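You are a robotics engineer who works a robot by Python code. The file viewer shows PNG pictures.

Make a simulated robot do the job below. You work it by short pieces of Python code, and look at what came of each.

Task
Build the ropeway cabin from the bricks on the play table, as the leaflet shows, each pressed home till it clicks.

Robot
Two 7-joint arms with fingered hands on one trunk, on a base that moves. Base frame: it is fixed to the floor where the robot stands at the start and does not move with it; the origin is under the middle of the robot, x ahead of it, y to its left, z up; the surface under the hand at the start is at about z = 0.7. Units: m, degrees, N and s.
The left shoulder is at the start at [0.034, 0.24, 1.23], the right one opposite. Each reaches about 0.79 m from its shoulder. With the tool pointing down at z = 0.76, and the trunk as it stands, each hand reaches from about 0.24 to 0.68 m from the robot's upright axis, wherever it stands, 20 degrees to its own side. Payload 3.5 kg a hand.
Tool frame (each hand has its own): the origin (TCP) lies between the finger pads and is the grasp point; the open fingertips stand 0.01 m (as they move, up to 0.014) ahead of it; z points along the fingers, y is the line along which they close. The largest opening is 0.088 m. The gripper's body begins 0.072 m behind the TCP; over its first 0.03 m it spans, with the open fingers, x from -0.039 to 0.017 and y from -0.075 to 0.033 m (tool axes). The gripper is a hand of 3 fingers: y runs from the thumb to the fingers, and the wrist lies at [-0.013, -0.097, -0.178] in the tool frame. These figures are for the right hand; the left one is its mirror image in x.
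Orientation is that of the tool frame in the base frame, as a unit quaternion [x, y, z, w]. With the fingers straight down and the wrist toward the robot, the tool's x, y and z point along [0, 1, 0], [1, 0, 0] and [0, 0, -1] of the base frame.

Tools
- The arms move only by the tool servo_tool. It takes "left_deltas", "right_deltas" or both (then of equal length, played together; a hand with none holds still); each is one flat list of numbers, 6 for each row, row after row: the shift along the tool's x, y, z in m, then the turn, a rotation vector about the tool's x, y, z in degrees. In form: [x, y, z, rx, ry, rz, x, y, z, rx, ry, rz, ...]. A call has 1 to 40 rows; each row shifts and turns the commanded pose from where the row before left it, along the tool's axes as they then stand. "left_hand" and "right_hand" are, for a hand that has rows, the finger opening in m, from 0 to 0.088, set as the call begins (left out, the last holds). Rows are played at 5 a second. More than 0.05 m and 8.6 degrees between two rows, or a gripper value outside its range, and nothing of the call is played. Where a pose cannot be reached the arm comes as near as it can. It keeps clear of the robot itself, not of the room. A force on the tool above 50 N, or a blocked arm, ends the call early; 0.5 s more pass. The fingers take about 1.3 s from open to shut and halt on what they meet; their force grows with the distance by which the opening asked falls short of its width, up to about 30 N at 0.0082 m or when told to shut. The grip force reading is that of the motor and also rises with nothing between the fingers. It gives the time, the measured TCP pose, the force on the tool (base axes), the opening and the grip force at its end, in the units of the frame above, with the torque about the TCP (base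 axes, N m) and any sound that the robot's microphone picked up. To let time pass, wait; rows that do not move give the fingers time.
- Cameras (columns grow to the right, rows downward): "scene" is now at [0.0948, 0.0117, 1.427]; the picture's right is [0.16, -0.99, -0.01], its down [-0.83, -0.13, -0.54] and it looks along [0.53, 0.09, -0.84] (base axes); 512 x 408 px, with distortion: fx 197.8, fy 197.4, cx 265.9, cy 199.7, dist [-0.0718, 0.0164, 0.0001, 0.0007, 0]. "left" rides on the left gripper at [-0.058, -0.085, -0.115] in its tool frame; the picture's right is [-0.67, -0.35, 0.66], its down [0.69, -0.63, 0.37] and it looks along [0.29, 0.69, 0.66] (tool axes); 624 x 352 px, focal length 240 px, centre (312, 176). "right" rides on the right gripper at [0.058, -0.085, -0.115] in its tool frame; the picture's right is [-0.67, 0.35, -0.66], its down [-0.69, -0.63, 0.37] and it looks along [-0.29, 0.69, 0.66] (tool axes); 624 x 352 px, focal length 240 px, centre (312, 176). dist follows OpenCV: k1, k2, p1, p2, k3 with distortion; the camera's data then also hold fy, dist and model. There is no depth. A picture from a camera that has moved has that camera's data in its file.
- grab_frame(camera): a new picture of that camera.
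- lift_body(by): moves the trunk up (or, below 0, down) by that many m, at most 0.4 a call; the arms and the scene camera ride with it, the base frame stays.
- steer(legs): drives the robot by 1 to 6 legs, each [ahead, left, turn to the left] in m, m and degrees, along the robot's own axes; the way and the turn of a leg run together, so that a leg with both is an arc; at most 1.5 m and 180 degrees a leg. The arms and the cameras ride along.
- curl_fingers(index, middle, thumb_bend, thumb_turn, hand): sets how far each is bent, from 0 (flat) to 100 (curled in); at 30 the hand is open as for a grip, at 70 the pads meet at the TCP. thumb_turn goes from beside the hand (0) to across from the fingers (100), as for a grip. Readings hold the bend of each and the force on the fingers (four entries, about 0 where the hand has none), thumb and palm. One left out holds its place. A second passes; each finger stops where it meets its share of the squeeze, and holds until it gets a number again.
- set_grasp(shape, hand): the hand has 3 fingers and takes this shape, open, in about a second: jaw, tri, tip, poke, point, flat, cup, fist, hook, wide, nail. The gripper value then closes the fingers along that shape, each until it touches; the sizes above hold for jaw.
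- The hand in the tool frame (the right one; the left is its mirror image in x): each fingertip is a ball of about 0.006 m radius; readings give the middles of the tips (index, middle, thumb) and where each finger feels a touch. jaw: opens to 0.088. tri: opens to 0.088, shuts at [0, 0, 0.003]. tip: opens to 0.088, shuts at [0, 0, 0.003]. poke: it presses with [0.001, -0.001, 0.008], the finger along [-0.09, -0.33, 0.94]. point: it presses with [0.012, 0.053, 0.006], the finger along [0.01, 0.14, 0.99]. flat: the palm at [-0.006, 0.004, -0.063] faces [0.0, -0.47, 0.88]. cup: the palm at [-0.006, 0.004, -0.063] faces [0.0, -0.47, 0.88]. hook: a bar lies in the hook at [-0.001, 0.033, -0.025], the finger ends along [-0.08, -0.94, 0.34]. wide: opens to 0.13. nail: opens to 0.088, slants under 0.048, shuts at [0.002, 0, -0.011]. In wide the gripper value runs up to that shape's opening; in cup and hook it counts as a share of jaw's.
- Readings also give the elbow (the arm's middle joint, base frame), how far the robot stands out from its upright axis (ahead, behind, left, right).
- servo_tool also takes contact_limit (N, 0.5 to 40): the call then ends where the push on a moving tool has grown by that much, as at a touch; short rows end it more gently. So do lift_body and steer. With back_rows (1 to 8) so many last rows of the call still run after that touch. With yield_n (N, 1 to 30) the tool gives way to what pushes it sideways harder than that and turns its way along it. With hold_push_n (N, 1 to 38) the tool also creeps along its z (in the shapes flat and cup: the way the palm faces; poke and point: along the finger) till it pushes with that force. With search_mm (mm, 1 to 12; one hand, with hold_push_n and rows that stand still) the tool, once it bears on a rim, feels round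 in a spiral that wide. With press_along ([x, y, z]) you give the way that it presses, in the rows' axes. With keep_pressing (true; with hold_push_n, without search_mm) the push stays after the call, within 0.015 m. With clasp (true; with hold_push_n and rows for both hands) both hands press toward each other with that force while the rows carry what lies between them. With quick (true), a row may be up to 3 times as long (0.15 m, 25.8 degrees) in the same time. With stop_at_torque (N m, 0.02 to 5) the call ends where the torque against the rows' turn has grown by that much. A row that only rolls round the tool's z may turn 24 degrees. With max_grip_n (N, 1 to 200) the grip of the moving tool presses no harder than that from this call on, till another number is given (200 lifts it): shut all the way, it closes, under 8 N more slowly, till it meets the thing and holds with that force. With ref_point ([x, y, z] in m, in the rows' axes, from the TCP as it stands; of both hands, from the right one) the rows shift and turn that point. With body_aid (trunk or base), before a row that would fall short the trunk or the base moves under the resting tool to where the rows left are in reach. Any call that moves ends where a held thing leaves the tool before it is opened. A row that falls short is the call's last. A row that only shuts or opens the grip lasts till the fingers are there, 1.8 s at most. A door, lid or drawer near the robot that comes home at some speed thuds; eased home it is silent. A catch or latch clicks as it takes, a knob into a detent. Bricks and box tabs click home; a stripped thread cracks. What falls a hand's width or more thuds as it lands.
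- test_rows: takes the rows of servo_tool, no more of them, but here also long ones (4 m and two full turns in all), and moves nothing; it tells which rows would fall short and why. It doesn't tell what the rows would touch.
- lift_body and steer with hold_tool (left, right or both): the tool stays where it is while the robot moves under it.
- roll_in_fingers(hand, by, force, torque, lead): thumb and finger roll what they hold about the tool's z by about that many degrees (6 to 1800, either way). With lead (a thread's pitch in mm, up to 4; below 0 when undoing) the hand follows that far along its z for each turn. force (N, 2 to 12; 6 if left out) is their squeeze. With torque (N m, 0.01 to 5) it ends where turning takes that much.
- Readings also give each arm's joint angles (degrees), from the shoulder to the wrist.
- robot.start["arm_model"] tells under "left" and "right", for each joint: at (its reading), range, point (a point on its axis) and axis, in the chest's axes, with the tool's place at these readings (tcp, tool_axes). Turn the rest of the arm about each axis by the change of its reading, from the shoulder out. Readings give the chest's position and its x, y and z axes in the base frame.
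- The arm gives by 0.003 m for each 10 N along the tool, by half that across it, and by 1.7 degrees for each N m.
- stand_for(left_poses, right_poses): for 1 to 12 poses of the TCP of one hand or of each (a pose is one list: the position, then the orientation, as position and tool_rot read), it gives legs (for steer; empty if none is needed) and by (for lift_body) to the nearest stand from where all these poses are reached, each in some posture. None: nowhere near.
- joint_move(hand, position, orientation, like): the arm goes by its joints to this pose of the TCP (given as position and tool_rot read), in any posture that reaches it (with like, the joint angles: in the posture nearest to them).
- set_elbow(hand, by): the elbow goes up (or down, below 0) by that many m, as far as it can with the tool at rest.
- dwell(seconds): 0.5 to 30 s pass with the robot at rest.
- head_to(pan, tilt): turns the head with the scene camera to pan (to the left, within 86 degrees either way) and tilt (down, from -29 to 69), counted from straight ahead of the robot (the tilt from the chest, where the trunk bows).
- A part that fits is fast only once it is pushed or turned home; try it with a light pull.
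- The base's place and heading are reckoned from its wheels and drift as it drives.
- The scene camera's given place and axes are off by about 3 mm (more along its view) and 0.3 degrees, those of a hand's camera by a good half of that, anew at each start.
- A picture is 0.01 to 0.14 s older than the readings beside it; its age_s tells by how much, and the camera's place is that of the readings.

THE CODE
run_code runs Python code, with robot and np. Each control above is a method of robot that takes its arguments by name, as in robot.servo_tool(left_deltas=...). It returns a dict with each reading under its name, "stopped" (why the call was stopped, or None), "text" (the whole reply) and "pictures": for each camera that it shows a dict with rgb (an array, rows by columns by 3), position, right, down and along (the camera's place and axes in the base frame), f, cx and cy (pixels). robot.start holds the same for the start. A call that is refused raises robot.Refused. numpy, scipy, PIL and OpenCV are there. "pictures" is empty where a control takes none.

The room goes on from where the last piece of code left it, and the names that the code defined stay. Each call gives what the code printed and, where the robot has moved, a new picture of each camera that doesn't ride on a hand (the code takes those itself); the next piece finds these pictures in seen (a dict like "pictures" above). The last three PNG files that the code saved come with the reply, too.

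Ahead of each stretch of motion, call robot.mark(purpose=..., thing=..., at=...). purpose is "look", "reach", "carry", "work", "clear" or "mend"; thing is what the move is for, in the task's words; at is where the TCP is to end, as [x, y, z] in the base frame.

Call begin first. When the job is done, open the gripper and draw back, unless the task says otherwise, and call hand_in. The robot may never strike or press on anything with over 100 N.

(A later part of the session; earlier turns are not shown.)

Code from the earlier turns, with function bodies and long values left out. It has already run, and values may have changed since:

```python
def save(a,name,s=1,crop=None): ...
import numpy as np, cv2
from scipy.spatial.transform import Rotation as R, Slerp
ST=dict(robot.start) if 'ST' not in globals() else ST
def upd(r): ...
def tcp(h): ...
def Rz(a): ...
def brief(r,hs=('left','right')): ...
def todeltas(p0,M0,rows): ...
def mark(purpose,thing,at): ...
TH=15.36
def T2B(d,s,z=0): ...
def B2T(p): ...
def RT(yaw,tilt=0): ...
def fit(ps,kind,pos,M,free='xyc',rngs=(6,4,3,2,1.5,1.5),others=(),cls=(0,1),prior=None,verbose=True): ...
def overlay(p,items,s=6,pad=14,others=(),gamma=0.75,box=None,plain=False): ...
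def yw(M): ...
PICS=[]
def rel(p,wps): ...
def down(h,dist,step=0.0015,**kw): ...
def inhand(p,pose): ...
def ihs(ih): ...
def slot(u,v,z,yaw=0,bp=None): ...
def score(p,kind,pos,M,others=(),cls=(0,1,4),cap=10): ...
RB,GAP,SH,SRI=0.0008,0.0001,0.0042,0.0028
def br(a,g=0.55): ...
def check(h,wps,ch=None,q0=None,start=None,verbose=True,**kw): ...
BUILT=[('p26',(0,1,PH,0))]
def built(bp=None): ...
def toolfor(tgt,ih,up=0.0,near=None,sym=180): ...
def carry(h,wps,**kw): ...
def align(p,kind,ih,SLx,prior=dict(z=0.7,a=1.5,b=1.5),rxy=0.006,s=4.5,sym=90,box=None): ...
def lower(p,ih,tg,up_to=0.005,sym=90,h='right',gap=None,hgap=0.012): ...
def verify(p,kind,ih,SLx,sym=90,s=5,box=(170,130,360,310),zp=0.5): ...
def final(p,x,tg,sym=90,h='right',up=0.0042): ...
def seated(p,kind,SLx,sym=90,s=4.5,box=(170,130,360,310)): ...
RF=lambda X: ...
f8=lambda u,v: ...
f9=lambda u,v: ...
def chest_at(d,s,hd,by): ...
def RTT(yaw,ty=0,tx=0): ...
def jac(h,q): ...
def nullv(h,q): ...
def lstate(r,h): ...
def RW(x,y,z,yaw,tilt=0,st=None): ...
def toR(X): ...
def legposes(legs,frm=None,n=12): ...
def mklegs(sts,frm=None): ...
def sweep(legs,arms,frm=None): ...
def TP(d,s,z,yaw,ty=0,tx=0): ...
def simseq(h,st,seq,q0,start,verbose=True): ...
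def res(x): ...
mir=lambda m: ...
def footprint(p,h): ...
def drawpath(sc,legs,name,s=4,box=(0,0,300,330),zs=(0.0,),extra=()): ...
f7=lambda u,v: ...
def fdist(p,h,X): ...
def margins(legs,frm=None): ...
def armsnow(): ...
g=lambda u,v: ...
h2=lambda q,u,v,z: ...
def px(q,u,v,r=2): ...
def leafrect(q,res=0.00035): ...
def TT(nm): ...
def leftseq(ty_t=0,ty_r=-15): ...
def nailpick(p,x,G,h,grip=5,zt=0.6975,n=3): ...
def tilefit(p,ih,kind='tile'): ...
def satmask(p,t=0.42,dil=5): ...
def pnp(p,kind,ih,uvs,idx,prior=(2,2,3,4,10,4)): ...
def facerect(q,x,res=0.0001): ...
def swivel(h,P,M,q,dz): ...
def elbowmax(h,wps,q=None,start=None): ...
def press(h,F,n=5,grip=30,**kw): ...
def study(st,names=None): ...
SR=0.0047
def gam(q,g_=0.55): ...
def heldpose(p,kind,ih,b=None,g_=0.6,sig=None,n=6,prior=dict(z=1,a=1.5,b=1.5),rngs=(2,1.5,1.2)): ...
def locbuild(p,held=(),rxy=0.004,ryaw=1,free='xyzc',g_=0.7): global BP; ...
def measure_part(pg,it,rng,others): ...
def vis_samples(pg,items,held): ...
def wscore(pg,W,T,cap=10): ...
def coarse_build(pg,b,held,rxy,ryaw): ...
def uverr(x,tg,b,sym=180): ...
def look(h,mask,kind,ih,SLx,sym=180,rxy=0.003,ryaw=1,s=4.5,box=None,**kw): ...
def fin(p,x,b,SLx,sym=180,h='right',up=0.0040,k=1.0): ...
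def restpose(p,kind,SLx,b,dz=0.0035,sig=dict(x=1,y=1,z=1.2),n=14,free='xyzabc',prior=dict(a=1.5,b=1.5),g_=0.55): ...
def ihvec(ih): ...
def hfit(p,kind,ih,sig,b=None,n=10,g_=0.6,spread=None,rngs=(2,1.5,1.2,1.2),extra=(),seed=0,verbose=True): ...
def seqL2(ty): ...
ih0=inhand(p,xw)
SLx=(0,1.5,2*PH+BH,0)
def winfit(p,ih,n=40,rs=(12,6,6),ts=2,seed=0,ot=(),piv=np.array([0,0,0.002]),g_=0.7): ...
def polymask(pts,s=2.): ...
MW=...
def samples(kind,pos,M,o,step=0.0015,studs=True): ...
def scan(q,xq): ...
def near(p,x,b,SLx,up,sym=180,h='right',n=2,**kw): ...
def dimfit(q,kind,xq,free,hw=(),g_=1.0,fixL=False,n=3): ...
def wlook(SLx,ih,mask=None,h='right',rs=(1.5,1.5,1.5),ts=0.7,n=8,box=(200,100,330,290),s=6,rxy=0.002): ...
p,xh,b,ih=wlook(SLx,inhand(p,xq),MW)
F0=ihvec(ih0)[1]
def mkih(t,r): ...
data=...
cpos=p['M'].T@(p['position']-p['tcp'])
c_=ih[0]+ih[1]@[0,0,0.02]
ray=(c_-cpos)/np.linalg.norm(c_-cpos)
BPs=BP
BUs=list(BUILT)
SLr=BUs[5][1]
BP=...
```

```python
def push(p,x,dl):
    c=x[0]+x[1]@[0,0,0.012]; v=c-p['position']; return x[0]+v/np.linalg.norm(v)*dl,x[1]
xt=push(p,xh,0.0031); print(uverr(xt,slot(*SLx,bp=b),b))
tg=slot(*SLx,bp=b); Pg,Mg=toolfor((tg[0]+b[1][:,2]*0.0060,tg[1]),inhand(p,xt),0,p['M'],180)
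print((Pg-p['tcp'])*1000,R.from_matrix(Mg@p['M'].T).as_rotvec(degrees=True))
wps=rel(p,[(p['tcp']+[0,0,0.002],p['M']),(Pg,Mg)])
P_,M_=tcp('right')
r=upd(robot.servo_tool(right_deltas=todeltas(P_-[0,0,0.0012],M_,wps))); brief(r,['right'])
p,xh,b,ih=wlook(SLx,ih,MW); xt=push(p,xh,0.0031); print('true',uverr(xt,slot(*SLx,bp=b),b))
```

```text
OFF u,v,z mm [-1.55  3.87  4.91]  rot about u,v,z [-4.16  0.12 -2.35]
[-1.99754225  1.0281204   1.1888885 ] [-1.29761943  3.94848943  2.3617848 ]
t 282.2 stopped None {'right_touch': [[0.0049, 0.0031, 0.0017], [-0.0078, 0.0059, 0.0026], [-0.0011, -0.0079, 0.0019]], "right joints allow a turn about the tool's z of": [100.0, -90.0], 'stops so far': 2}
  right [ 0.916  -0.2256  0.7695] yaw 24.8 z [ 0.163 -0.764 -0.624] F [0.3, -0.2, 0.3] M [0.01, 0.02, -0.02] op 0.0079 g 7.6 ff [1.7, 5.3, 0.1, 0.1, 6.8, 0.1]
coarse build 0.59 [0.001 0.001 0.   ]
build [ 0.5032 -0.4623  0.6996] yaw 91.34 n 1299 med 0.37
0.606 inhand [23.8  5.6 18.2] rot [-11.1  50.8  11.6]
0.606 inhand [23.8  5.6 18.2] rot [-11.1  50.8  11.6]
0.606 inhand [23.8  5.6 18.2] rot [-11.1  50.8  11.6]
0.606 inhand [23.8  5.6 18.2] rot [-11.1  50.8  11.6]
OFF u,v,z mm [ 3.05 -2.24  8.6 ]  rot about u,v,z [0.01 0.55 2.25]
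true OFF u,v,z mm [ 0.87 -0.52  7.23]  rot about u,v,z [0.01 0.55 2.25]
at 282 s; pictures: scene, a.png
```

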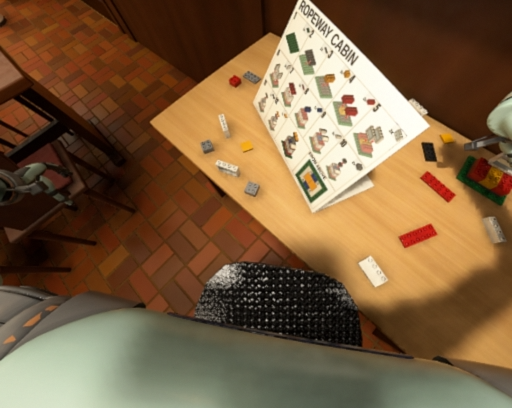

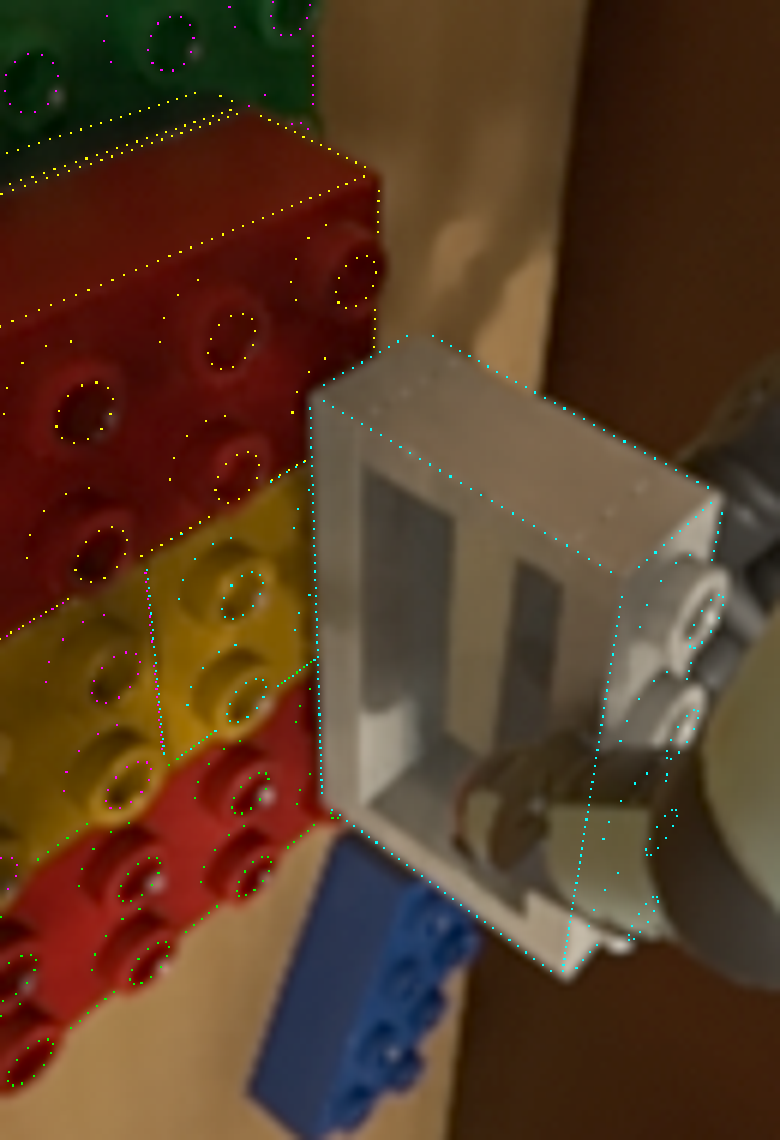

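```python
xt=push(p,xh,0.0029)
fin(p,xt,b,SLx,up=0.0050)
print(ST['right_ft_force'])
r=down('right',0.0024,step=0.0008,contact_limit=2.0)
print(r['stopped'])
p,xh,b,ih=wlook(SLx,ih,MW); xt=push(p,xh,0.0029); print('true',uverr(xt,slot(*SLx,bp=b),b))
```

```text
move [ 0.82 -0.51 -2.34] [-0.56 -0.17 -2.24]
[0.5, 0.4, 1.2]
t 283.7 stopped stopped in row 3 (right hand): the force on the tool changed by as much as was asked; the commanded pose now lies on the row's line, as far along as the tool got {'right_touch': [[0.0064, 0.0036, 0.0031], [-0.0078, 0.0062, 0.0037], [-0.0014, -0.0073, 0.0028]], "right joints allow a turn about the tool's z of": [90.0, -80.0], 'stops so far': 2, 'stopped in row 3 (right hand)': "the force on the tool changed by as much as was asked; the commanded pose now lies on the row's line, as far along as the tool got"}
  right [ 0.9168 -0.2267  0.7666] yaw 22.6 z [ 0.137 -0.775 -0.616] F [1.0, 0.0, 1.1] M [-0.01, 0.02, 0.04] op 0.0079 g 8.7 ff [1.7, 5.4, 0.1, 0.1, 6.7, 0.1]
stopped in row 3 (right hand): the force on the tool changed by as much as was asked; the commanded pose now lies on the row's line, as far along as the tool got
coarse build 0.58 [0.    0.001 0.   ]
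build [ 0.5038 -0.4619  0.6993] yaw 91.39 n 1283 med 0.36
0.6 inhand [23.4  6.3 18.4] rot [-11.5  51.2  11.9]
0.6 inhand [23.4  6.3 18.4] rot [-11.5  51.2  11.9]
0.6 inhand [23.4  6.3 18.4] rot [-11.5  51.2  11.9]
0.6 inhand [23.4  6.3 18.4] rot [-11.5  51.2  11.9]
OFF u,v,z mm [ 2.03 -1.48  4.73]  rot about u,v,z [0.32 0.21 0.05]
true OFF u,v,z mm [-0.08  0.05  3.46]  rot about u,v,z [0.32 0.21 0.05]
at 284 s; pictures: scene, a.png
```

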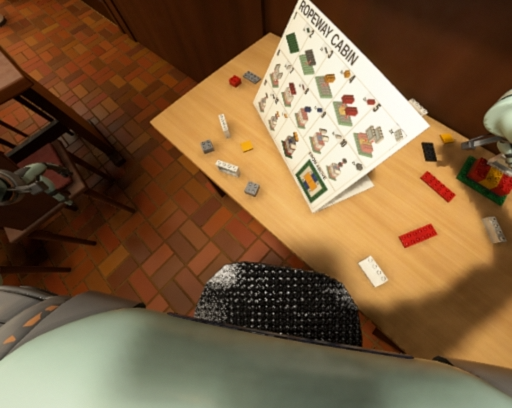

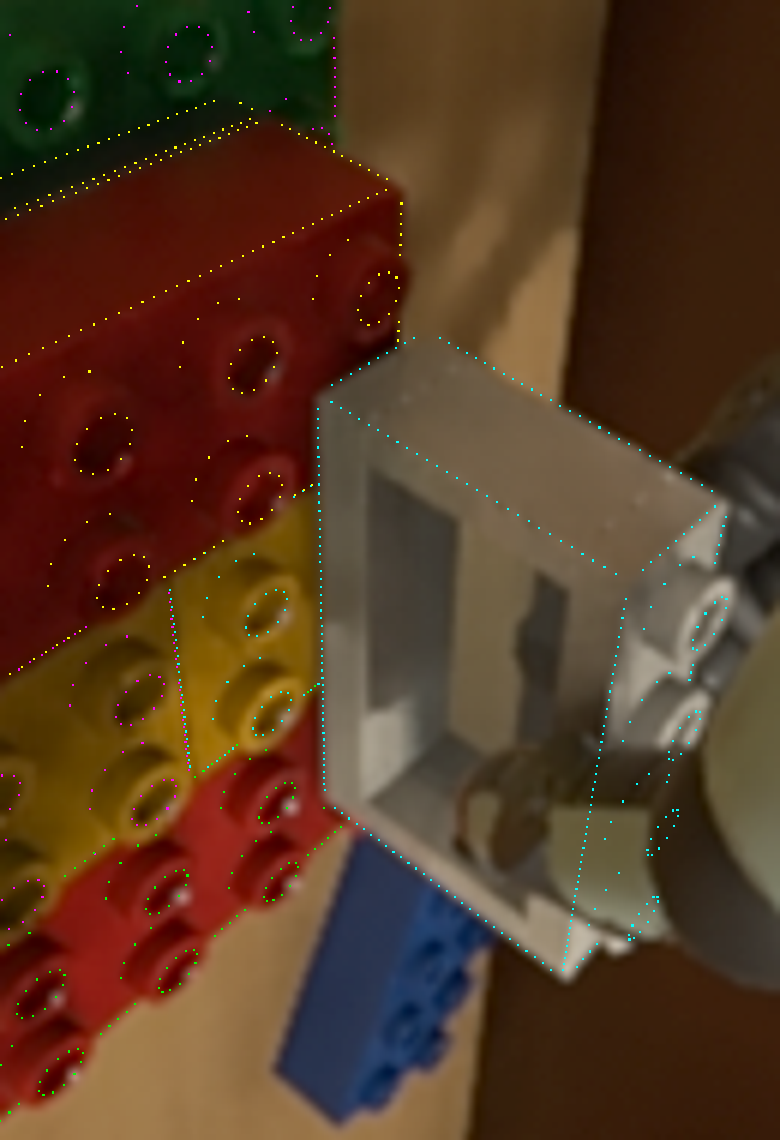

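```python
mark('work','window',tcp('right')[0]-[0,0,0.0035])
r=press('right',9,4,grip=14)
print(ST['right_fingertips'],ST['right_finger forces'])
p,xh,b,ih=wlook(SLx,ih,MW,rs=(2,4,2),n=14); xt=push(p,xh,0.0029); print('true',uverr(xt,slot(*SLx,bp=b),b))
```

```text
t 285.0 stopped None {'left_mean force': [0.0, 0.05, 0.07], 'right_mean force': [-0.06, 0.02, 0.9], 'right_touch': [[0.0063, -0.0011, 0.0013], [-0.009, 0.0041, 0.0012], [-0.0006, -0.0062, -0.003]], "right joints allow a turn about the tool's z of": [90.0, -80.0], 'stops so far': 2}
  right [ 0.9168 -0.2261  0.7608] yaw 22.5 z [ 0.136 -0.776 -0.616] F [-0.2, -0.6, 0.1] M [0.0, -0.01, 0.0] op 0.0085 g 10.2 ff [1.1, 5.9, 0.0, 0.0, 7.0, 0.1]
HEARD None
[[0.0047, 0.0035, 0.0025], [-0.009, 0.0081, 0.0023], [0.0017, -0.0084, 0.0006]] [1.1, 5.9, 0.0, 0.0, 7.0, 0.1]
coarse build 0.16 [-0.002  0.002  0.   ]
build [ 0.5022 -0.4597  0.6989] yaw 91.36 n 1285 med 0.57
0.489 inhand [22.6 10.1 24.3] rot [-2.5 59.2 14.9]
0.483 inhand [22.8  9.4 22.5] rot [-6.  59.9 14.1]
0.483 inhand [22.9  9.5 22.3] rot [-6.2 59.9 14.3]
0.482 inhand [22.9  9.4 22.3] rot [-6.  59.8 14.3]
OFF u,v,z mm [-6.36  4.99 -2.87]  rot about u,v,z [ 7.51  6.26 -7.6 ]
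true OFF u,v,z mm [-8.48  6.52 -4.12]  rot about u,v,z [ 7.51  6.26 -7.6 ]
at 285 s; pictures: scene, a.png
```

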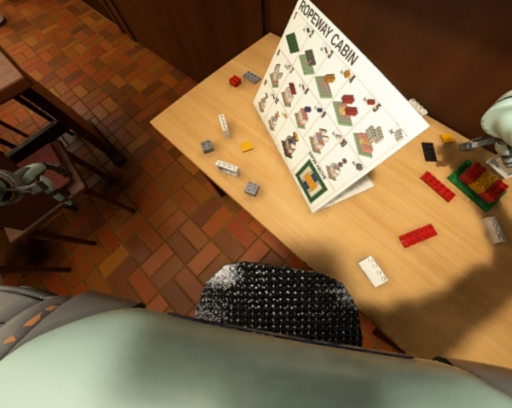

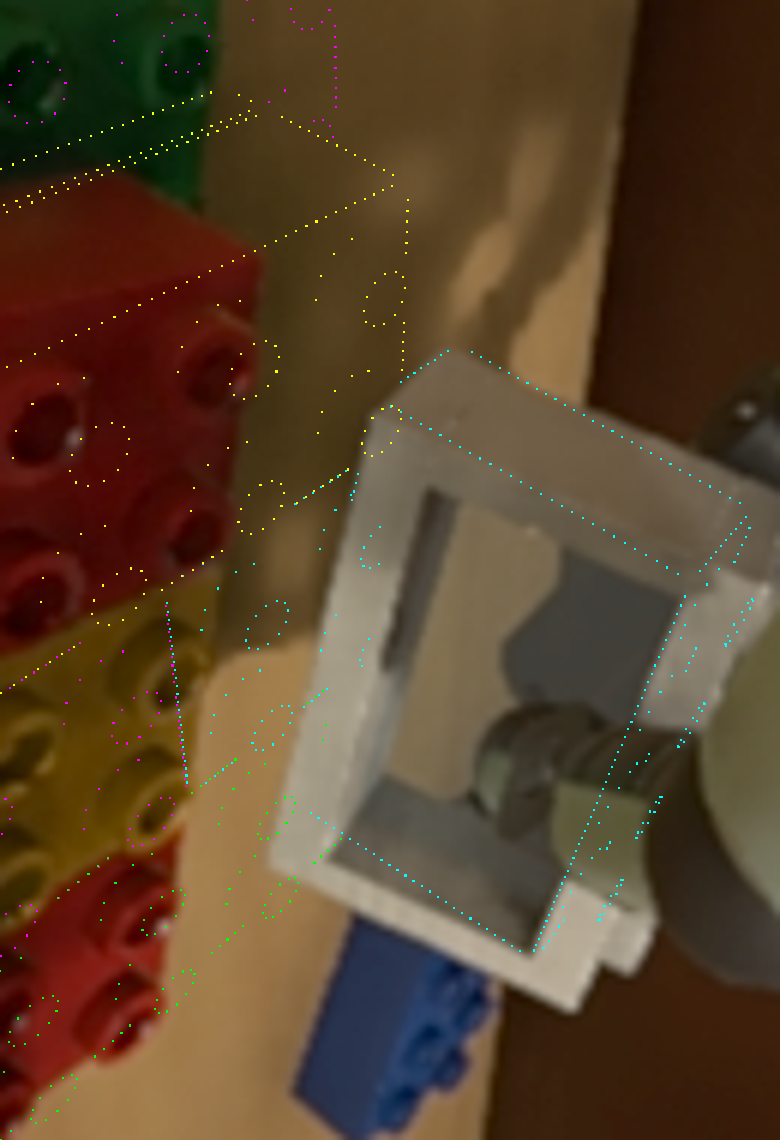

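```python
save(br(p['rgb'],0.7),'b.png',2)
save(br(p['rgb'],0.6),'c.png',8,(230,135,350,285))
def findbuild(p,c0,rxy=0.03,ryaw=20,held=()):
    pg=gam(p,0.7); best=[]
    for a in np.arange(-ryaw,ryaw+0.1,2.0):
        b0=(c0[0],Rz(a)@c0[1]); W,T=vis_samples(pg,[('base',*b0)]+built(b0),list(held)); W=W[::2];T=T[::2]
        for dx in np.arange(-rxy,rxy+1e-6,0.002):
            for dy in np.arange(-rxy,rxy+1e-6,0.002):
                best.append((wscore(pg,W+[dx,dy,0],T),dx,dy,a))
    best.sort(reverse=True); print(np.round(best[:4],3)); s_,dx,dy,a=best[0]
    return c0[0]+[dx,dy,0],Rz(a)@c0[1]
BP=findbuild(p,(T2B(0.49,-0.462,0.7),Rz(91.4+TH)),0.024,20)
b=locbuild(p,[],0.002,1,free='xyzabc')
save(overlay(p,[('base',*b)]+built(b),3),'a.png')
```

```text
[[ 4.58e-01 -2.00e-02  4.00e-03 -1.40e+01]
 [ 4.45e-01 -2.00e-02  4.00e-03 -1.20e+01]
 [ 4.11e-01 -1.80e-02  4.00e-03 -1.40e+01]
 [ 4.08e-01 -2.00e-02  6.00e-03 -1.40e+01]]
coarse build 0.56 [0.001 0.001 1.   ]
build [ 0.4726 -0.4514  0.7013] yaw 78.94 n 1305 med 0.43
at 285 s; pictures: b.png, c.png, a.png
```

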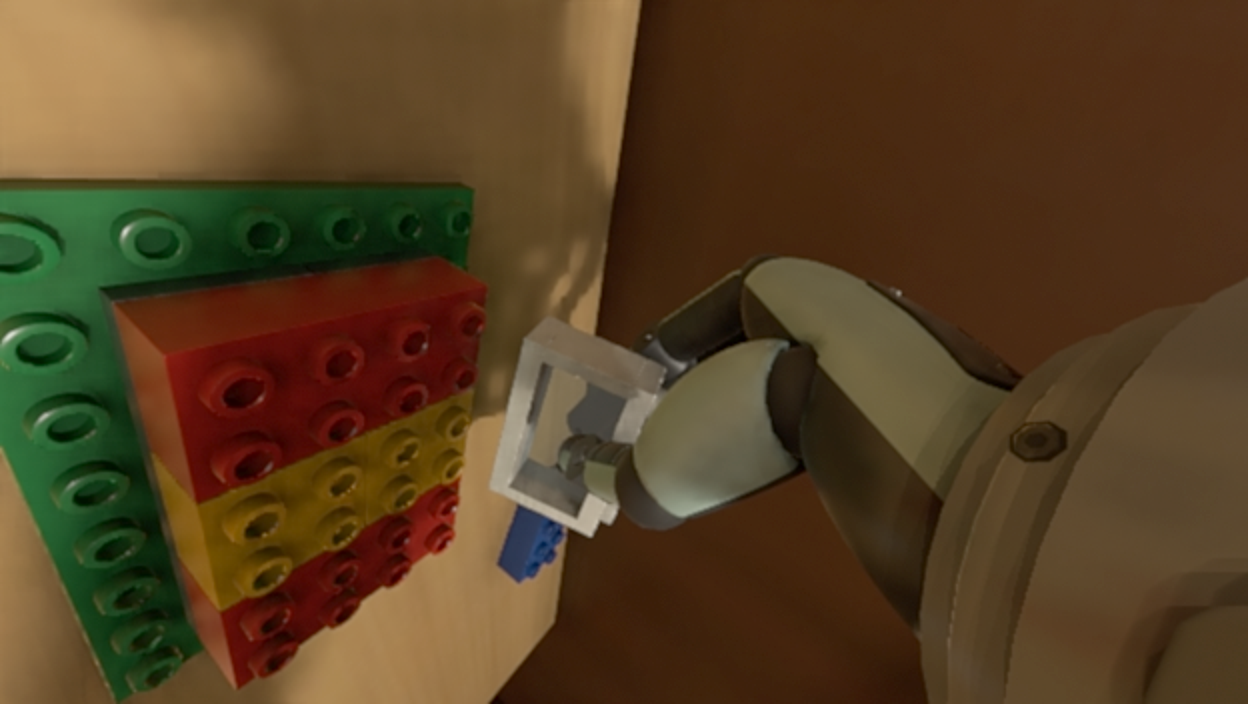

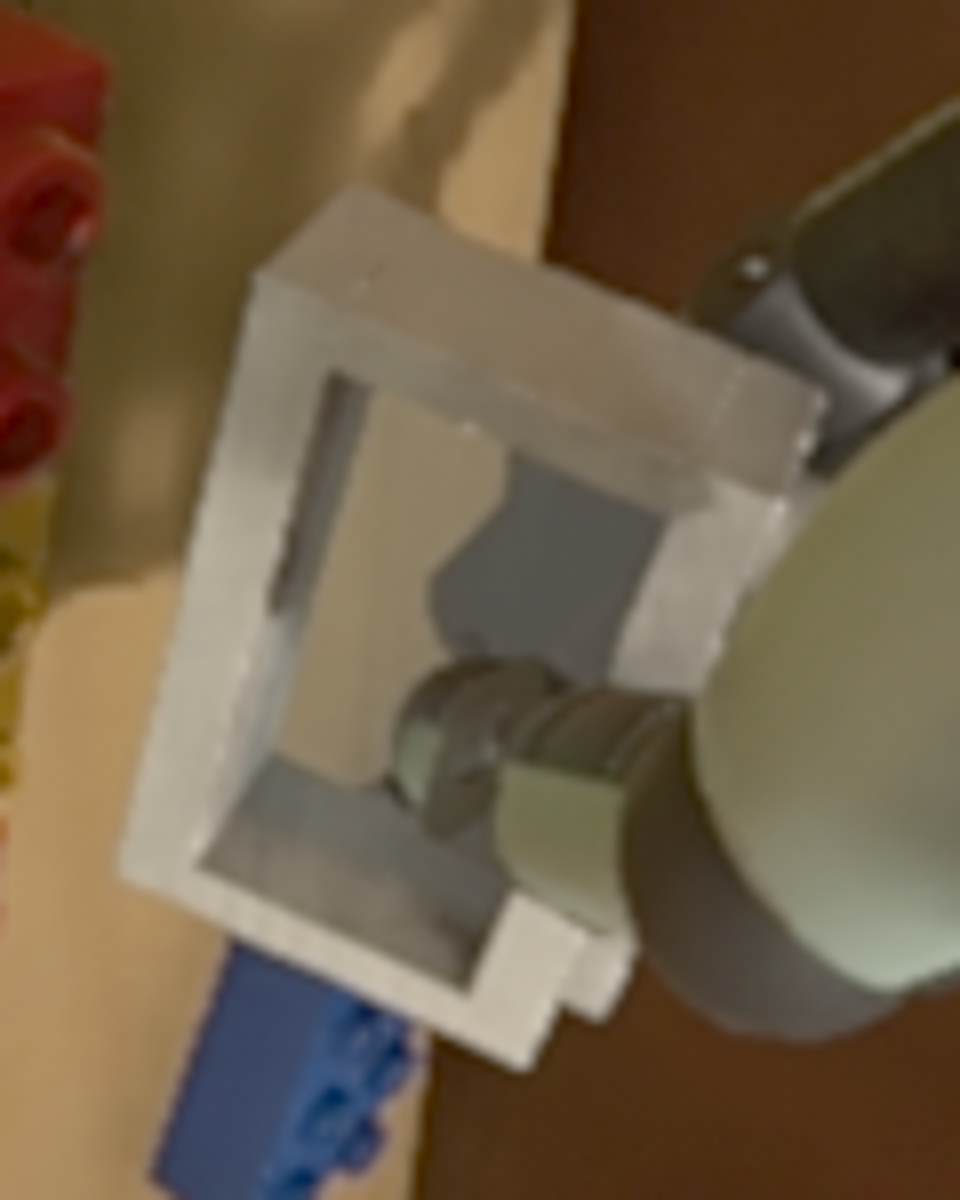

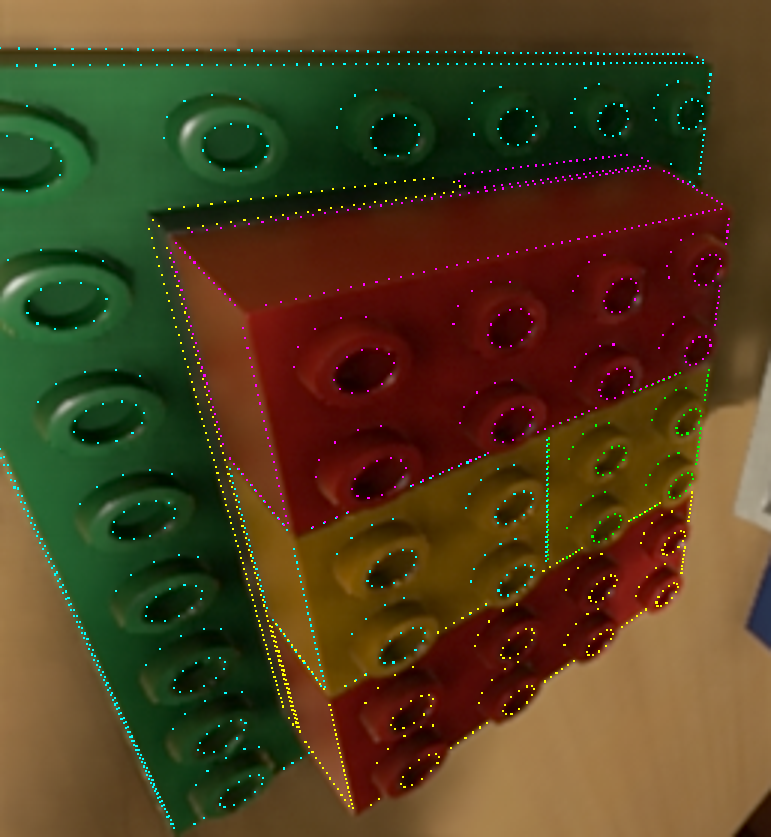

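```python
uv=np.array([[255,275],[358,185],[828,398],[785,495],[118,873],[527,1075]])/8+[230-0.5,135-0.5]
xh=pnp(p,'win',ih,uv,[0,1,2,3,4,7],prior=(30,30,30,40,40,40)); print(ihs(inhand(p,xh)))
xh=fit(gam(p,1.25),'win',*xh,free='xyzabc',rngs=(1.5,1.2,1.2),cls=(0,1,4)); ih=inhand(p,xh); print(ihs(ih),score(p,'win',*xh))
save(overlay(p,[('win',*xh)],6,pad=20),'a.png')
for dl in (0,0.003):
    i_=inhand(p,push(p,xh,dl))
    print('tips',((np.array(ST['right_fingertips'])-i_[0])@i_[1]*1000).round(1).tolist(),'touch',((np.array(ST['right_touch'])-i_[0])@i_[1]*1000).round(1).tolist())
print(uverr(xh,slot(*SLx,bp=b),b))
Pg,Mg=toolfor(slot(*SLx),ih,0.01,p['M'],180); print(B2T(Pg),R.from_matrix(RT(0).T@Mg).as_rotvec(degrees=True),Mg[:,2].round(2),Mg[:,1].round(2))
print(check('right',[(Pg,Mg)]))
```

```text
inhand [23.6 -2.4 13.3] rot [ 7.4 59.1 12.4]
win pos [ 0.9051 -0.2236  0.7381] yaw -82.86 up [ 0.314 -0.047] moved [-2.   1.5  0.8] n 116 med 0.12 in 1.00
inhand [24.6 -3.8 11.4] rot [ 7.4 59.5 11.8] 0.6639242869180535
tips [[0.6, 7.5, 21.7], [6.1, 13.4, 33.7], [3.2, -4.2, 25.1]] touch [[-0.1, 2.6, 20.9], [6.1, 9.3, 34.2], [0.8, -2.5, 28.9]]
tips [[-1.4, 5.3, 22.2], [4.1, 11.3, 34.1], [1.2, -6.3, 25.6]] touch [[-2.2, 0.4, 21.3], [4.1, 7.1, 34.7], [-1.2, -4.6, 29.4]]
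OFF u,v,z mm [ 4.95 22.    4.67]  rot about u,v,z [18.11  4.66  3.6 ]
[ 0.49983981 -0.45844174  0.76896564] [ -1.600138   -59.77254473  -1.74099995] [ 0.26 -0.82 -0.5 ] [0.95 0.3  0.01]
check right ikerr 0.0003 {'leaf': (0.154, 'fore'), 'table': (0.041, 'cam'), 'sill': (0.107, 'fore'), 'wall': (0.053, 'palm')} q [  46.   63.  -38.   91.   55. -135.   85.] elbow [ 0.25  -0.558  0.913]
(array([  46.48780758,   63.3845684 ,  -38.00376531,   91.0061001 ,
         54.61414289, -134.73843605,   84.86725207]), np.float64(0.0002606099886714997), {'leaf': (0.154, 'fore'), 'table': (0.041, 'cam'), 'sill': (0.107, 'fore'), 'wall': (0.053, 'palm')})
at 285 s; pictures: a.png
```

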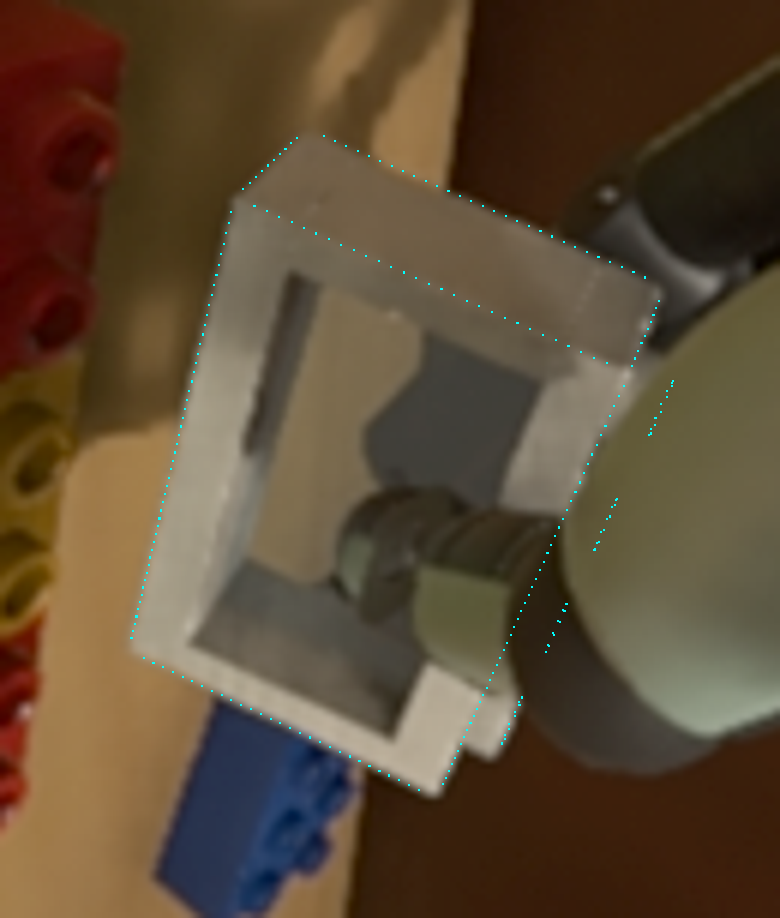

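```python
MW2=polymask([(552,455),(565,436),(600,432),(632,442),(640,412),(664,384),(640,350),(655,315),(740,258),(780,250),(1248,250),(1248,704),(900,704),(800,490),(690,530),(655,535),(612,508),(580,492),(556,474)])
xt=push(p,xh,0.0029); ih=inhand(p,xh)
tg=slot(*SLx,bp=b); Pg,Mg=toolfor((tg[0]+[0,0,0.0075],tg[1]),inhand(p,xt),0,p['M'],180)
mark('mend','window',Pg-[0,0,0.004])
Mm=R.from_rotvec(R.from_matrix(Mg@p['M'].T).as_rotvec()*0.3).as_matrix()@p['M']
wps=rel(p,[(p['tcp']+[0,0,0.011],Mm),(Pg+[0,0,0.004],Mg),(Pg,Mg)])
r=carry('right',wps,vmax=0.012,amax=0.006,blend=0.003,wmax=5,max_grip_n=8)
print(ST['right_fingertips'],ST['right_finger forces'])
p,xh,b,ih=wlook(SLx,ih,MW2,rs=(2,4,2),n=14); xt=push(p,xh,0.0029); print('true',uverr(xt,slot(*SLx,bp=b),b))
i_=inhand(p,xt); print('tips',((np.array(ST['right_fingertips'])-i_[0])@i_[1]*1000).round(1).tolist(),'touch',((np.array(ST['right_touch'])-i_[0])@i_[1]*1000).round(1).tolist())
save(br(p['rgb'],0.7),'b.png',2)
```

```text
check right ikerr 0.0002 {'leaf': (0.15, 'fore'), 'table': (0.039, 'cam'), 'sill': (0.104, 'fore'), 'wall': (0.05, 'palm')} q [  46.   63.  -38.   91.   55. -136.   86.] elbow [ 0.249 -0.557  0.911]
t 286.7 stopped None {'right_touch': [None, [-0.0093, 0.0037, 0.0015], [-0.0018, -0.0064, -0.0007]], "right joints allow a turn about the tool's z of": [90.0, -130.0], 'stops so far': 2}
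  right [ 0.8841 -0.2291  0.7672] yaw 17.7 z [ 0.269 -0.82  -0.506] F [0.5, 0.5, 0.7] M [0.03, -0.01, 0.01] op 0.0053 g 3.7 ff [0.3, 2.3, 0.0, 0.0, 2.9, 0.0]
   err mm [-0.5  0.8  0.4] deg [ 0.16 -0.18  0.11] q [45.2, 63.1, -36.6, 92.7, 54.7, -136.4, 86.0] n 6
[[0.0049, 0.0053, 0.003], [-0.009, 0.0093, 0.0023], [0.0001, -0.0095, 0.0024]] [0.3, 2.3, 0.0, 0.0, 2.9, 0.0]
coarse build 0.54 [-0.002 -0.001  0.   ]
build [ 0.4706 -0.4519  0.6993] yaw 78.82 n 1285 med 0.41
0.581 inhand [24.  -7.8 11.8] rot [11.5 59.4  7.8]
0.581 inhand [24.  -7.8 11.8] rot [11.5 59.4  7.8]
0.581 inhand [24.  -7.8 11.8] rot [11.5 59.4  7.8]
0.581 inhand [24.  -7.8 11.8] rot [11.5 59.4  7.8]
OFF u,v,z mm [ 0.13 -5.76  9.12]  rot about u,v,z [ 4.79 -0.71  1.56]
true OFF u,v,z mm [-1.88 -3.72  8.68]  rot about u,v,z [ 4.79 -0.71  1.56]
Traceback (most recent call last):
  File "code220", line 11, in <module>
    i_=inhand(p,xt); print('tips',((np.array(ST['right_fingertips'])-i_[0])@i_[1]*1000).round(1).tolist(),'touch',((np.array(ST['right_touch'])-i_[0])@i_[1]*1000).round(1).tolist())
                                                                                                                    ~~~~~~~~^^^^^^^^^^^^^^^^^^^
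ValueError: setting an array element with a sequence. The requested array has an inhomogeneous shape after 1 dimensions. The detected shape was (3,) + inhomogeneous part.
at 287 s; pictures: scene, a.png
```

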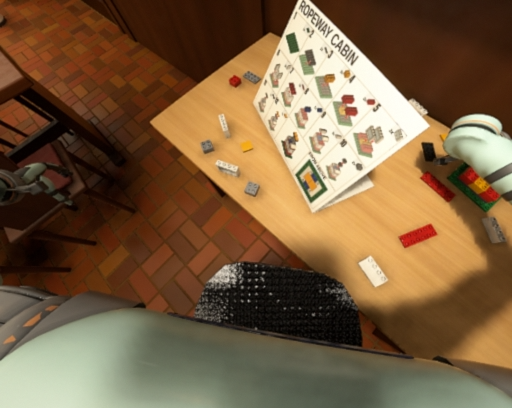

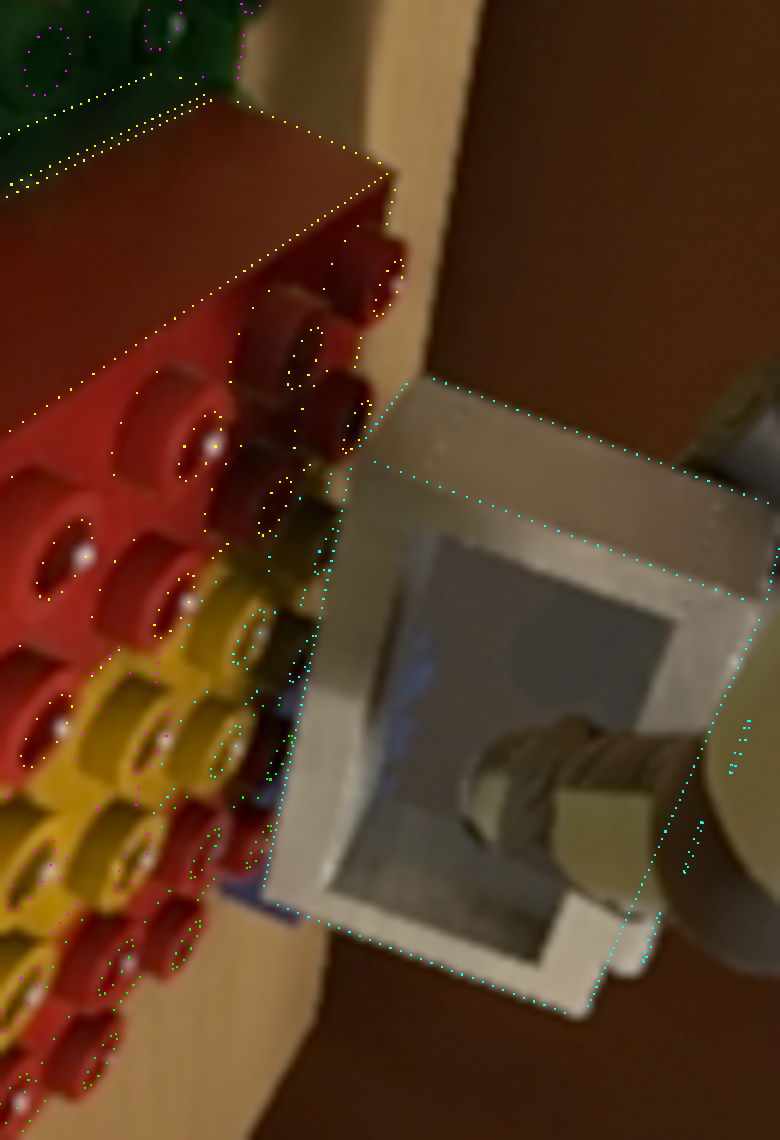

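```python
def tipsin(p,x):
    i_=inhand(p,x); s_=p['st']; h_=p['h']
    f=lambda a:None if a is None else ((np.array(a)-i_[0])@i_[1]*1000).round(1).tolist()
    print('tips',[f(a) for a in s_[h_+'_fingertips']],'touch',[f(a) for a in s_.get(h_+'_touch',[])])
tipsin(p,xh); tipsin(p,xt)
r=near(p,xt,b,SLx,0.0058)
print(ST['right_finger forces'])
p,xh,b,ih=wlook(SLx,ih,MW2,rs=(2,2,2),n=10,box=(200,120,350,290)); xt=push(p,xh,0.0029); print('true',uverr(xt,slot(*SLx,bp=b),b))
tipsin(p,xh); tipsin(p,xt)
save(br(p['rgb'],0.7),'b.png',2)
```

```text
tips [[-0.7, 10.8, 22.1], [4.9, 14.7, 34.9], [4.3, -3.7, 25.1]] touch [None, [5.5, 9.1, 35.0], [2.0, -1.4, 28.6]]
tips [[-2.8, 8.7, 22.4], [2.8, 12.7, 35.2], [2.2, -5.7, 25.4]] touch [None, [3.4, 7.1, 35.3], [-0.1, -3.4, 28.9]]
move [ 1.36  1.55 -2.51] [ 1.05 -4.71 -1.6 ]
t 287.6 stopped None {'right_touch': [None, [-0.0087, 0.0038, 0.0022], [-0.0024, -0.0075, -0.0009]], "right joints allow a turn about the tool's z of": [80.0, -130.0], 'stops so far': 2}
  right [ 0.8852 -0.2282  0.7642] yaw 15.8 z [ 0.281 -0.821 -0.498] F [-0.6, 0.3, 0.4] M [-0.02, -0.02, -0.01] op 0.0053 g 4.0 ff [0.3, 2.1, 0.0, 0.0, 2.8, 0.0]
   err mm [-0.3 -0.6 -0.5] deg [-0.09  0.28 -0.31] q [45.1, 61.0, -37.0, 91.1, 51.2, -138.4, 90.5] n 3
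[0.3, 2.1, 0.0, 0.0, 2.8, 0.0]
coarse build 0.54 [0.002 0.002 0.   ]
build [ 0.4728 -0.4509  0.6996] yaw 78.72 n 1186 med 0.38
0.62 inhand [24.1 -7.9 11.4] rot [11.5 60.   7.3]
0.62 inhand [24.1 -7.9 11.4] rot [11.5 60.   7.3]
0.62 inhand [24.1 -7.9 11.4] rot [11.5 60.   7.3]
0.62 inhand [24.1 -7.9 11.4] rot [11.5 60.   7.3]
OFF u,v,z mm [ 2.8  -2.47  5.58]  rot about u,v,z [0.71 0.33 0.21]
true OFF u,v,z mm [ 0.73 -0.46  5.27]  rot about u,v,z [0.71 0.33 0.21]
tips [[-0.5, 10.9, 22.2], [5.0, 14.8, 35.0], [4.4, -3.6, 25.1]] touch [None, [5.9, 9.4, 34.2], [2.4, -2.4, 29.1]]
tips [[-2.6, 8.9, 22.4], [2.9, 12.8, 35.3], [2.3, -5.6, 25.4]] touch [None, [3.8, 7.4, 34.5], [0.3, -4.4, 29.4]]
at 288 s; pictures: scene, a.png, b.png
```

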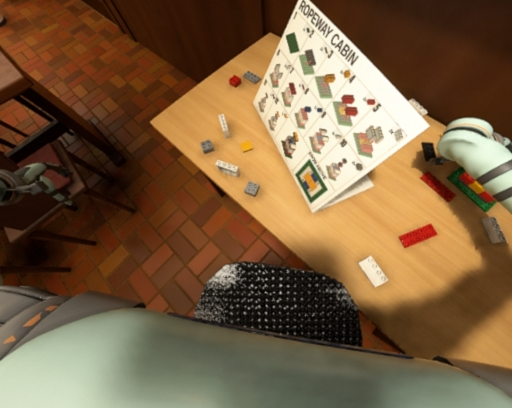

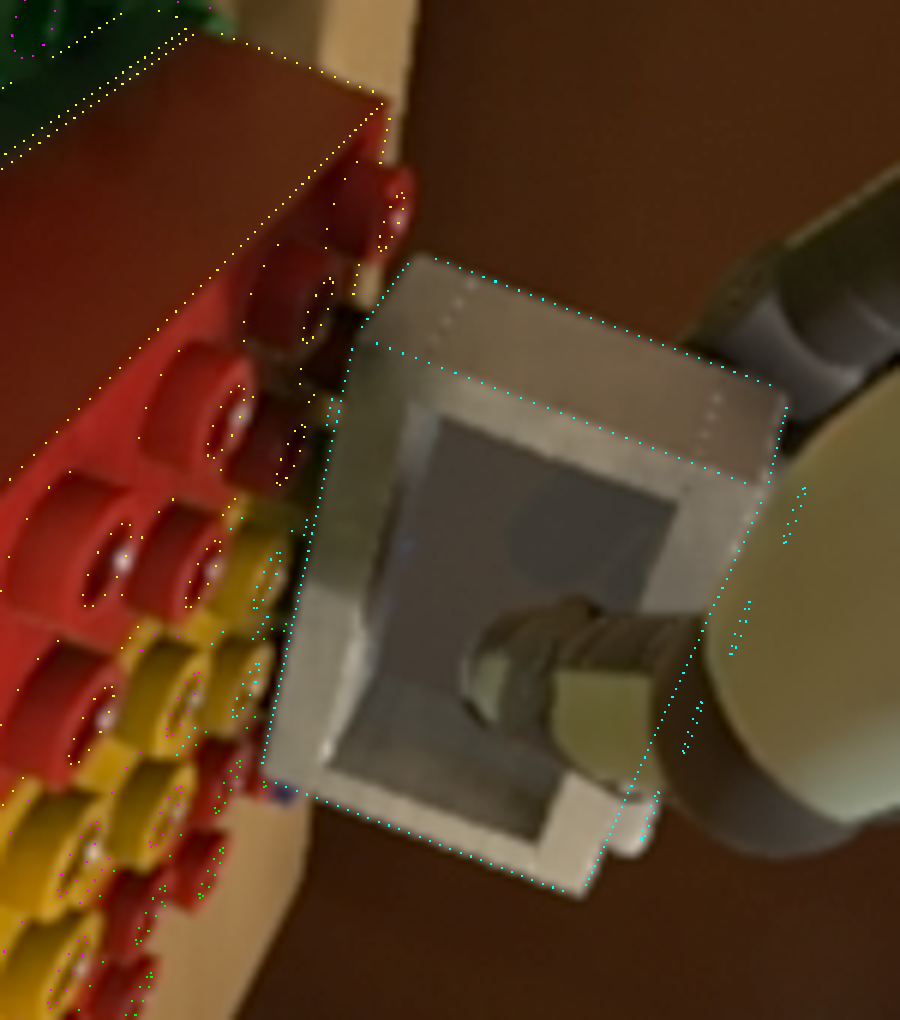

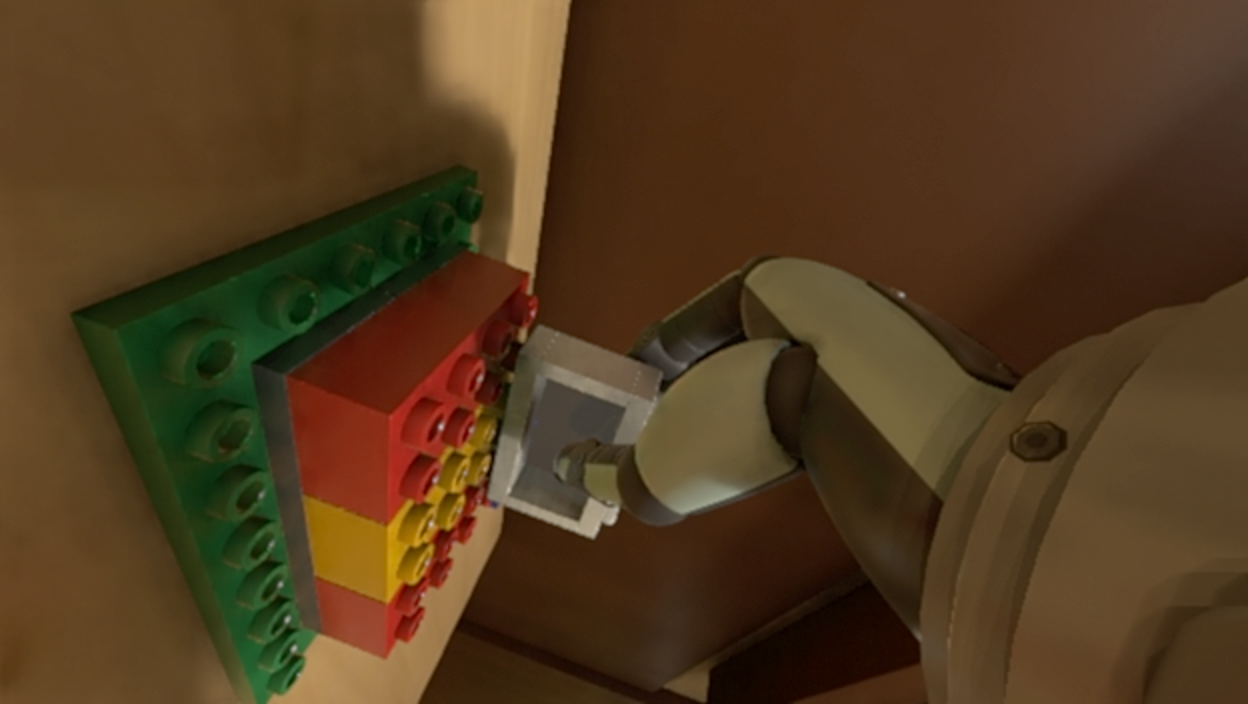

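```python
xt=push(p,xh,0.0028)
fin(p,xt,b,SLx,up=0.0048)
r=down('right',0.0018,step=0.0009,contact_limit=1.5)
p,xh,b,ih=wlook(SLx,ih,MW2,rs=(2,2,2),n=10,box=(200,120,350,290)); xt=push(p,xh,0.0028); print('true',uverr(xt,slot(*SLx,bp=b),b))
tipsin(p,xt)
```

```text
move [ 0.24 -0.63 -0.45] [-0.28 -0.73 -0.21]
t 289.0 stopped None {'right_touch': [None, [-0.0083, 0.0038, 0.0023], [-0.0019, -0.0069, -0.0005]], "right joints allow a turn about the tool's z of": [80.0, -140.0], 'stops so far': 2}
  right [ 0.885  -0.2273  0.7621] yaw 15.9 z [ 0.291 -0.822 -0.49 ] F [-0.8, -0.3, 0.1] M [-0.01, 0.03, 0.01] op 0.0053 g 4.1 ff [0.2, 2.2, 0.1, 0.1, 2.6, 0.1]
coarse build 0.54 [-0.002  0.     0.   ]
build [ 0.4711 -0.4504  0.7001] yaw 79.02 n 1167 med 0.42
0.636 inhand [23.5 -6.9 12. ] rot [10.3 59.5  8.1]
0.636 inhand [23.5 -6.9 12. ] rot [10.3 59.5  8.1]
0.636 inhand [23.5 -6.9 12. ] rot [10.3 59.5  8.1]
0.636 inhand [23.5 -6.9 12. ] rot [10.3 59.5  8.1]
OFF u,v,z mm [ 1.48 -1.38  4.23]  rot about u,v,z [-1.73 -0.38 -0.12]
true OFF u,v,z mm [-0.53  0.56  3.99]  rot about u,v,z [-1.73 -0.38 -0.12]
tips [[-2.8, 8.5, 21.9], [2.7, 12.7, 34.6], [2.0, -6.0, 25.1]] touch [None, [3.5, 7.3, 33.5], [0.1, -4.0, 28.5]]
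at 289 s; pictures: scene, a.png
```

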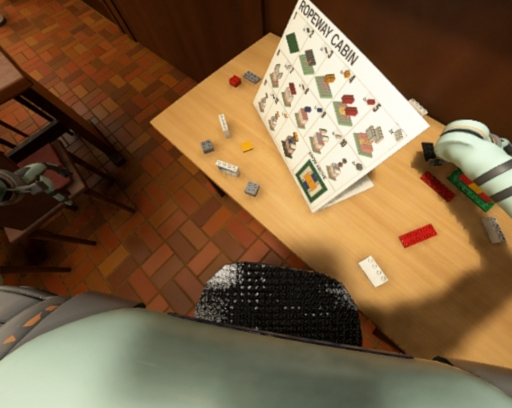

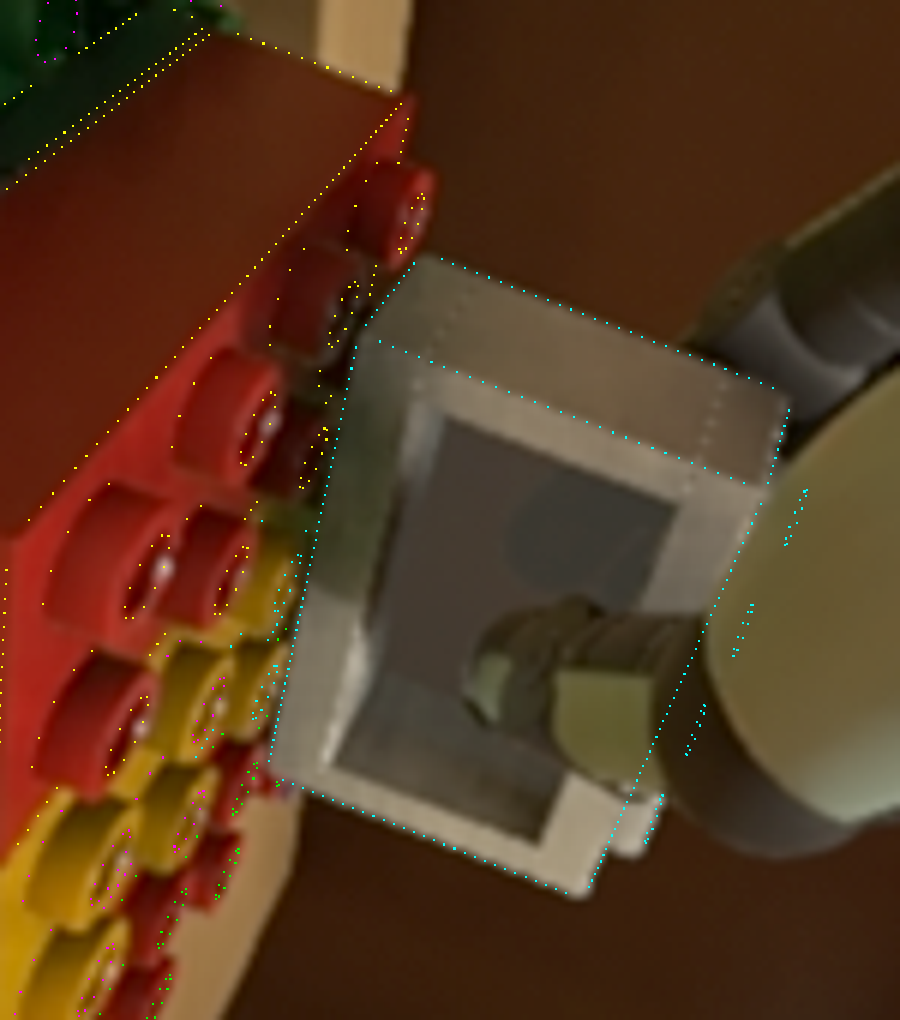

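```python
def nudge(p,x,b,duvz,rot=(0,0,0),h='right',n=2,**kw):
    dv=b[1]@(np.array(duvz)*[1,-1,1])/1000; Q=R.from_rotvec(b[1]@(np.array(rot)*[1,-1,1]),degrees=True).as_matrix()
    Pn=x[0]+dv+Q@(p['tcp']-x[0]); Mn=Q@p['M']
    P_,M_=tcp(h); (Pw,Mw),=rel(p,[(Pn,Mn)])
    rows=[(P_+(Pw-P_)*(i+1)/n,R.from_rotvec(R.from_matrix(Mw@M_.T).as_rotvec()*(i+1)/n).as_matrix()@M_) for i in range(n)]
    r=upd(robot.servo_tool(**{h+'_deltas':todeltas(P_,M_,rows)},**kw)); brief(r,[h]); return r
r=nudge(p,xt,b,(0.9,-0.9,-0.3),(1.2,0,0))
p,xh,b,ih=wlook(SLx,ih,MW2,rs=(2,2,2),n=10,box=(200,120,350,290)); xt=push(p,xh,0.0028); print('true',uverr(xt,slot(*SLx,bp=b),b))
tipsin(p,xt)
```

```text
t 289.7 stopped None {'right_touch': [None, [-0.0094, 0.0035, 0.0017], [-0.0025, -0.007, -0.0006]], "right joints allow a turn about the tool's z of": [80.0, -130.0], 'stops so far': 2}
  right [ 0.8844 -0.2288  0.7617] yaw 15.8 z [ 0.28  -0.822 -0.497] F [0.0, -0.5, 0.3] M [0.02, 0.03, 0.01] op 0.006 g 3.2 ff [0.2, 2.7, 0.0, 0.0, 2.9, 0.0]
coarse build 0.52 [0.002 0.    0.   ]
build [ 0.4723 -0.4501  0.7007] yaw 79.05 n 1177 med 0.44
0.637 inhand [22.7 -6.5 12.1] rot [ 9.8 59.3  8.5]
0.637 inhand [22.7 -6.5 12.1] rot [ 9.8 59.3  8.5]
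0.637 inhand [22.7 -6.5 12.1] rot [ 9.8 59.3  8.5]
0.637 inhand [22.7 -6.5 12.1] rot [ 9.8 59.3  8.5]
OFF u,v,z mm [ 1.45 -1.22  4.15]  rot about u,v,z [-1.48 -0.52 -0.25]
true OFF u,v,z mm [-0.55  0.71  3.89]  rot about u,v,z [-1.48 -0.52 -0.25]
tips [[-3.3, 7.4, 21.5], [2.8, 11.5, 32.2], [1.7, -6.1, 24.5]] touch [None, [3.3, 6.8, 34.0], [-0.0, -4.2, 28.4]]
at 290 s; pictures: scene, a.png
```

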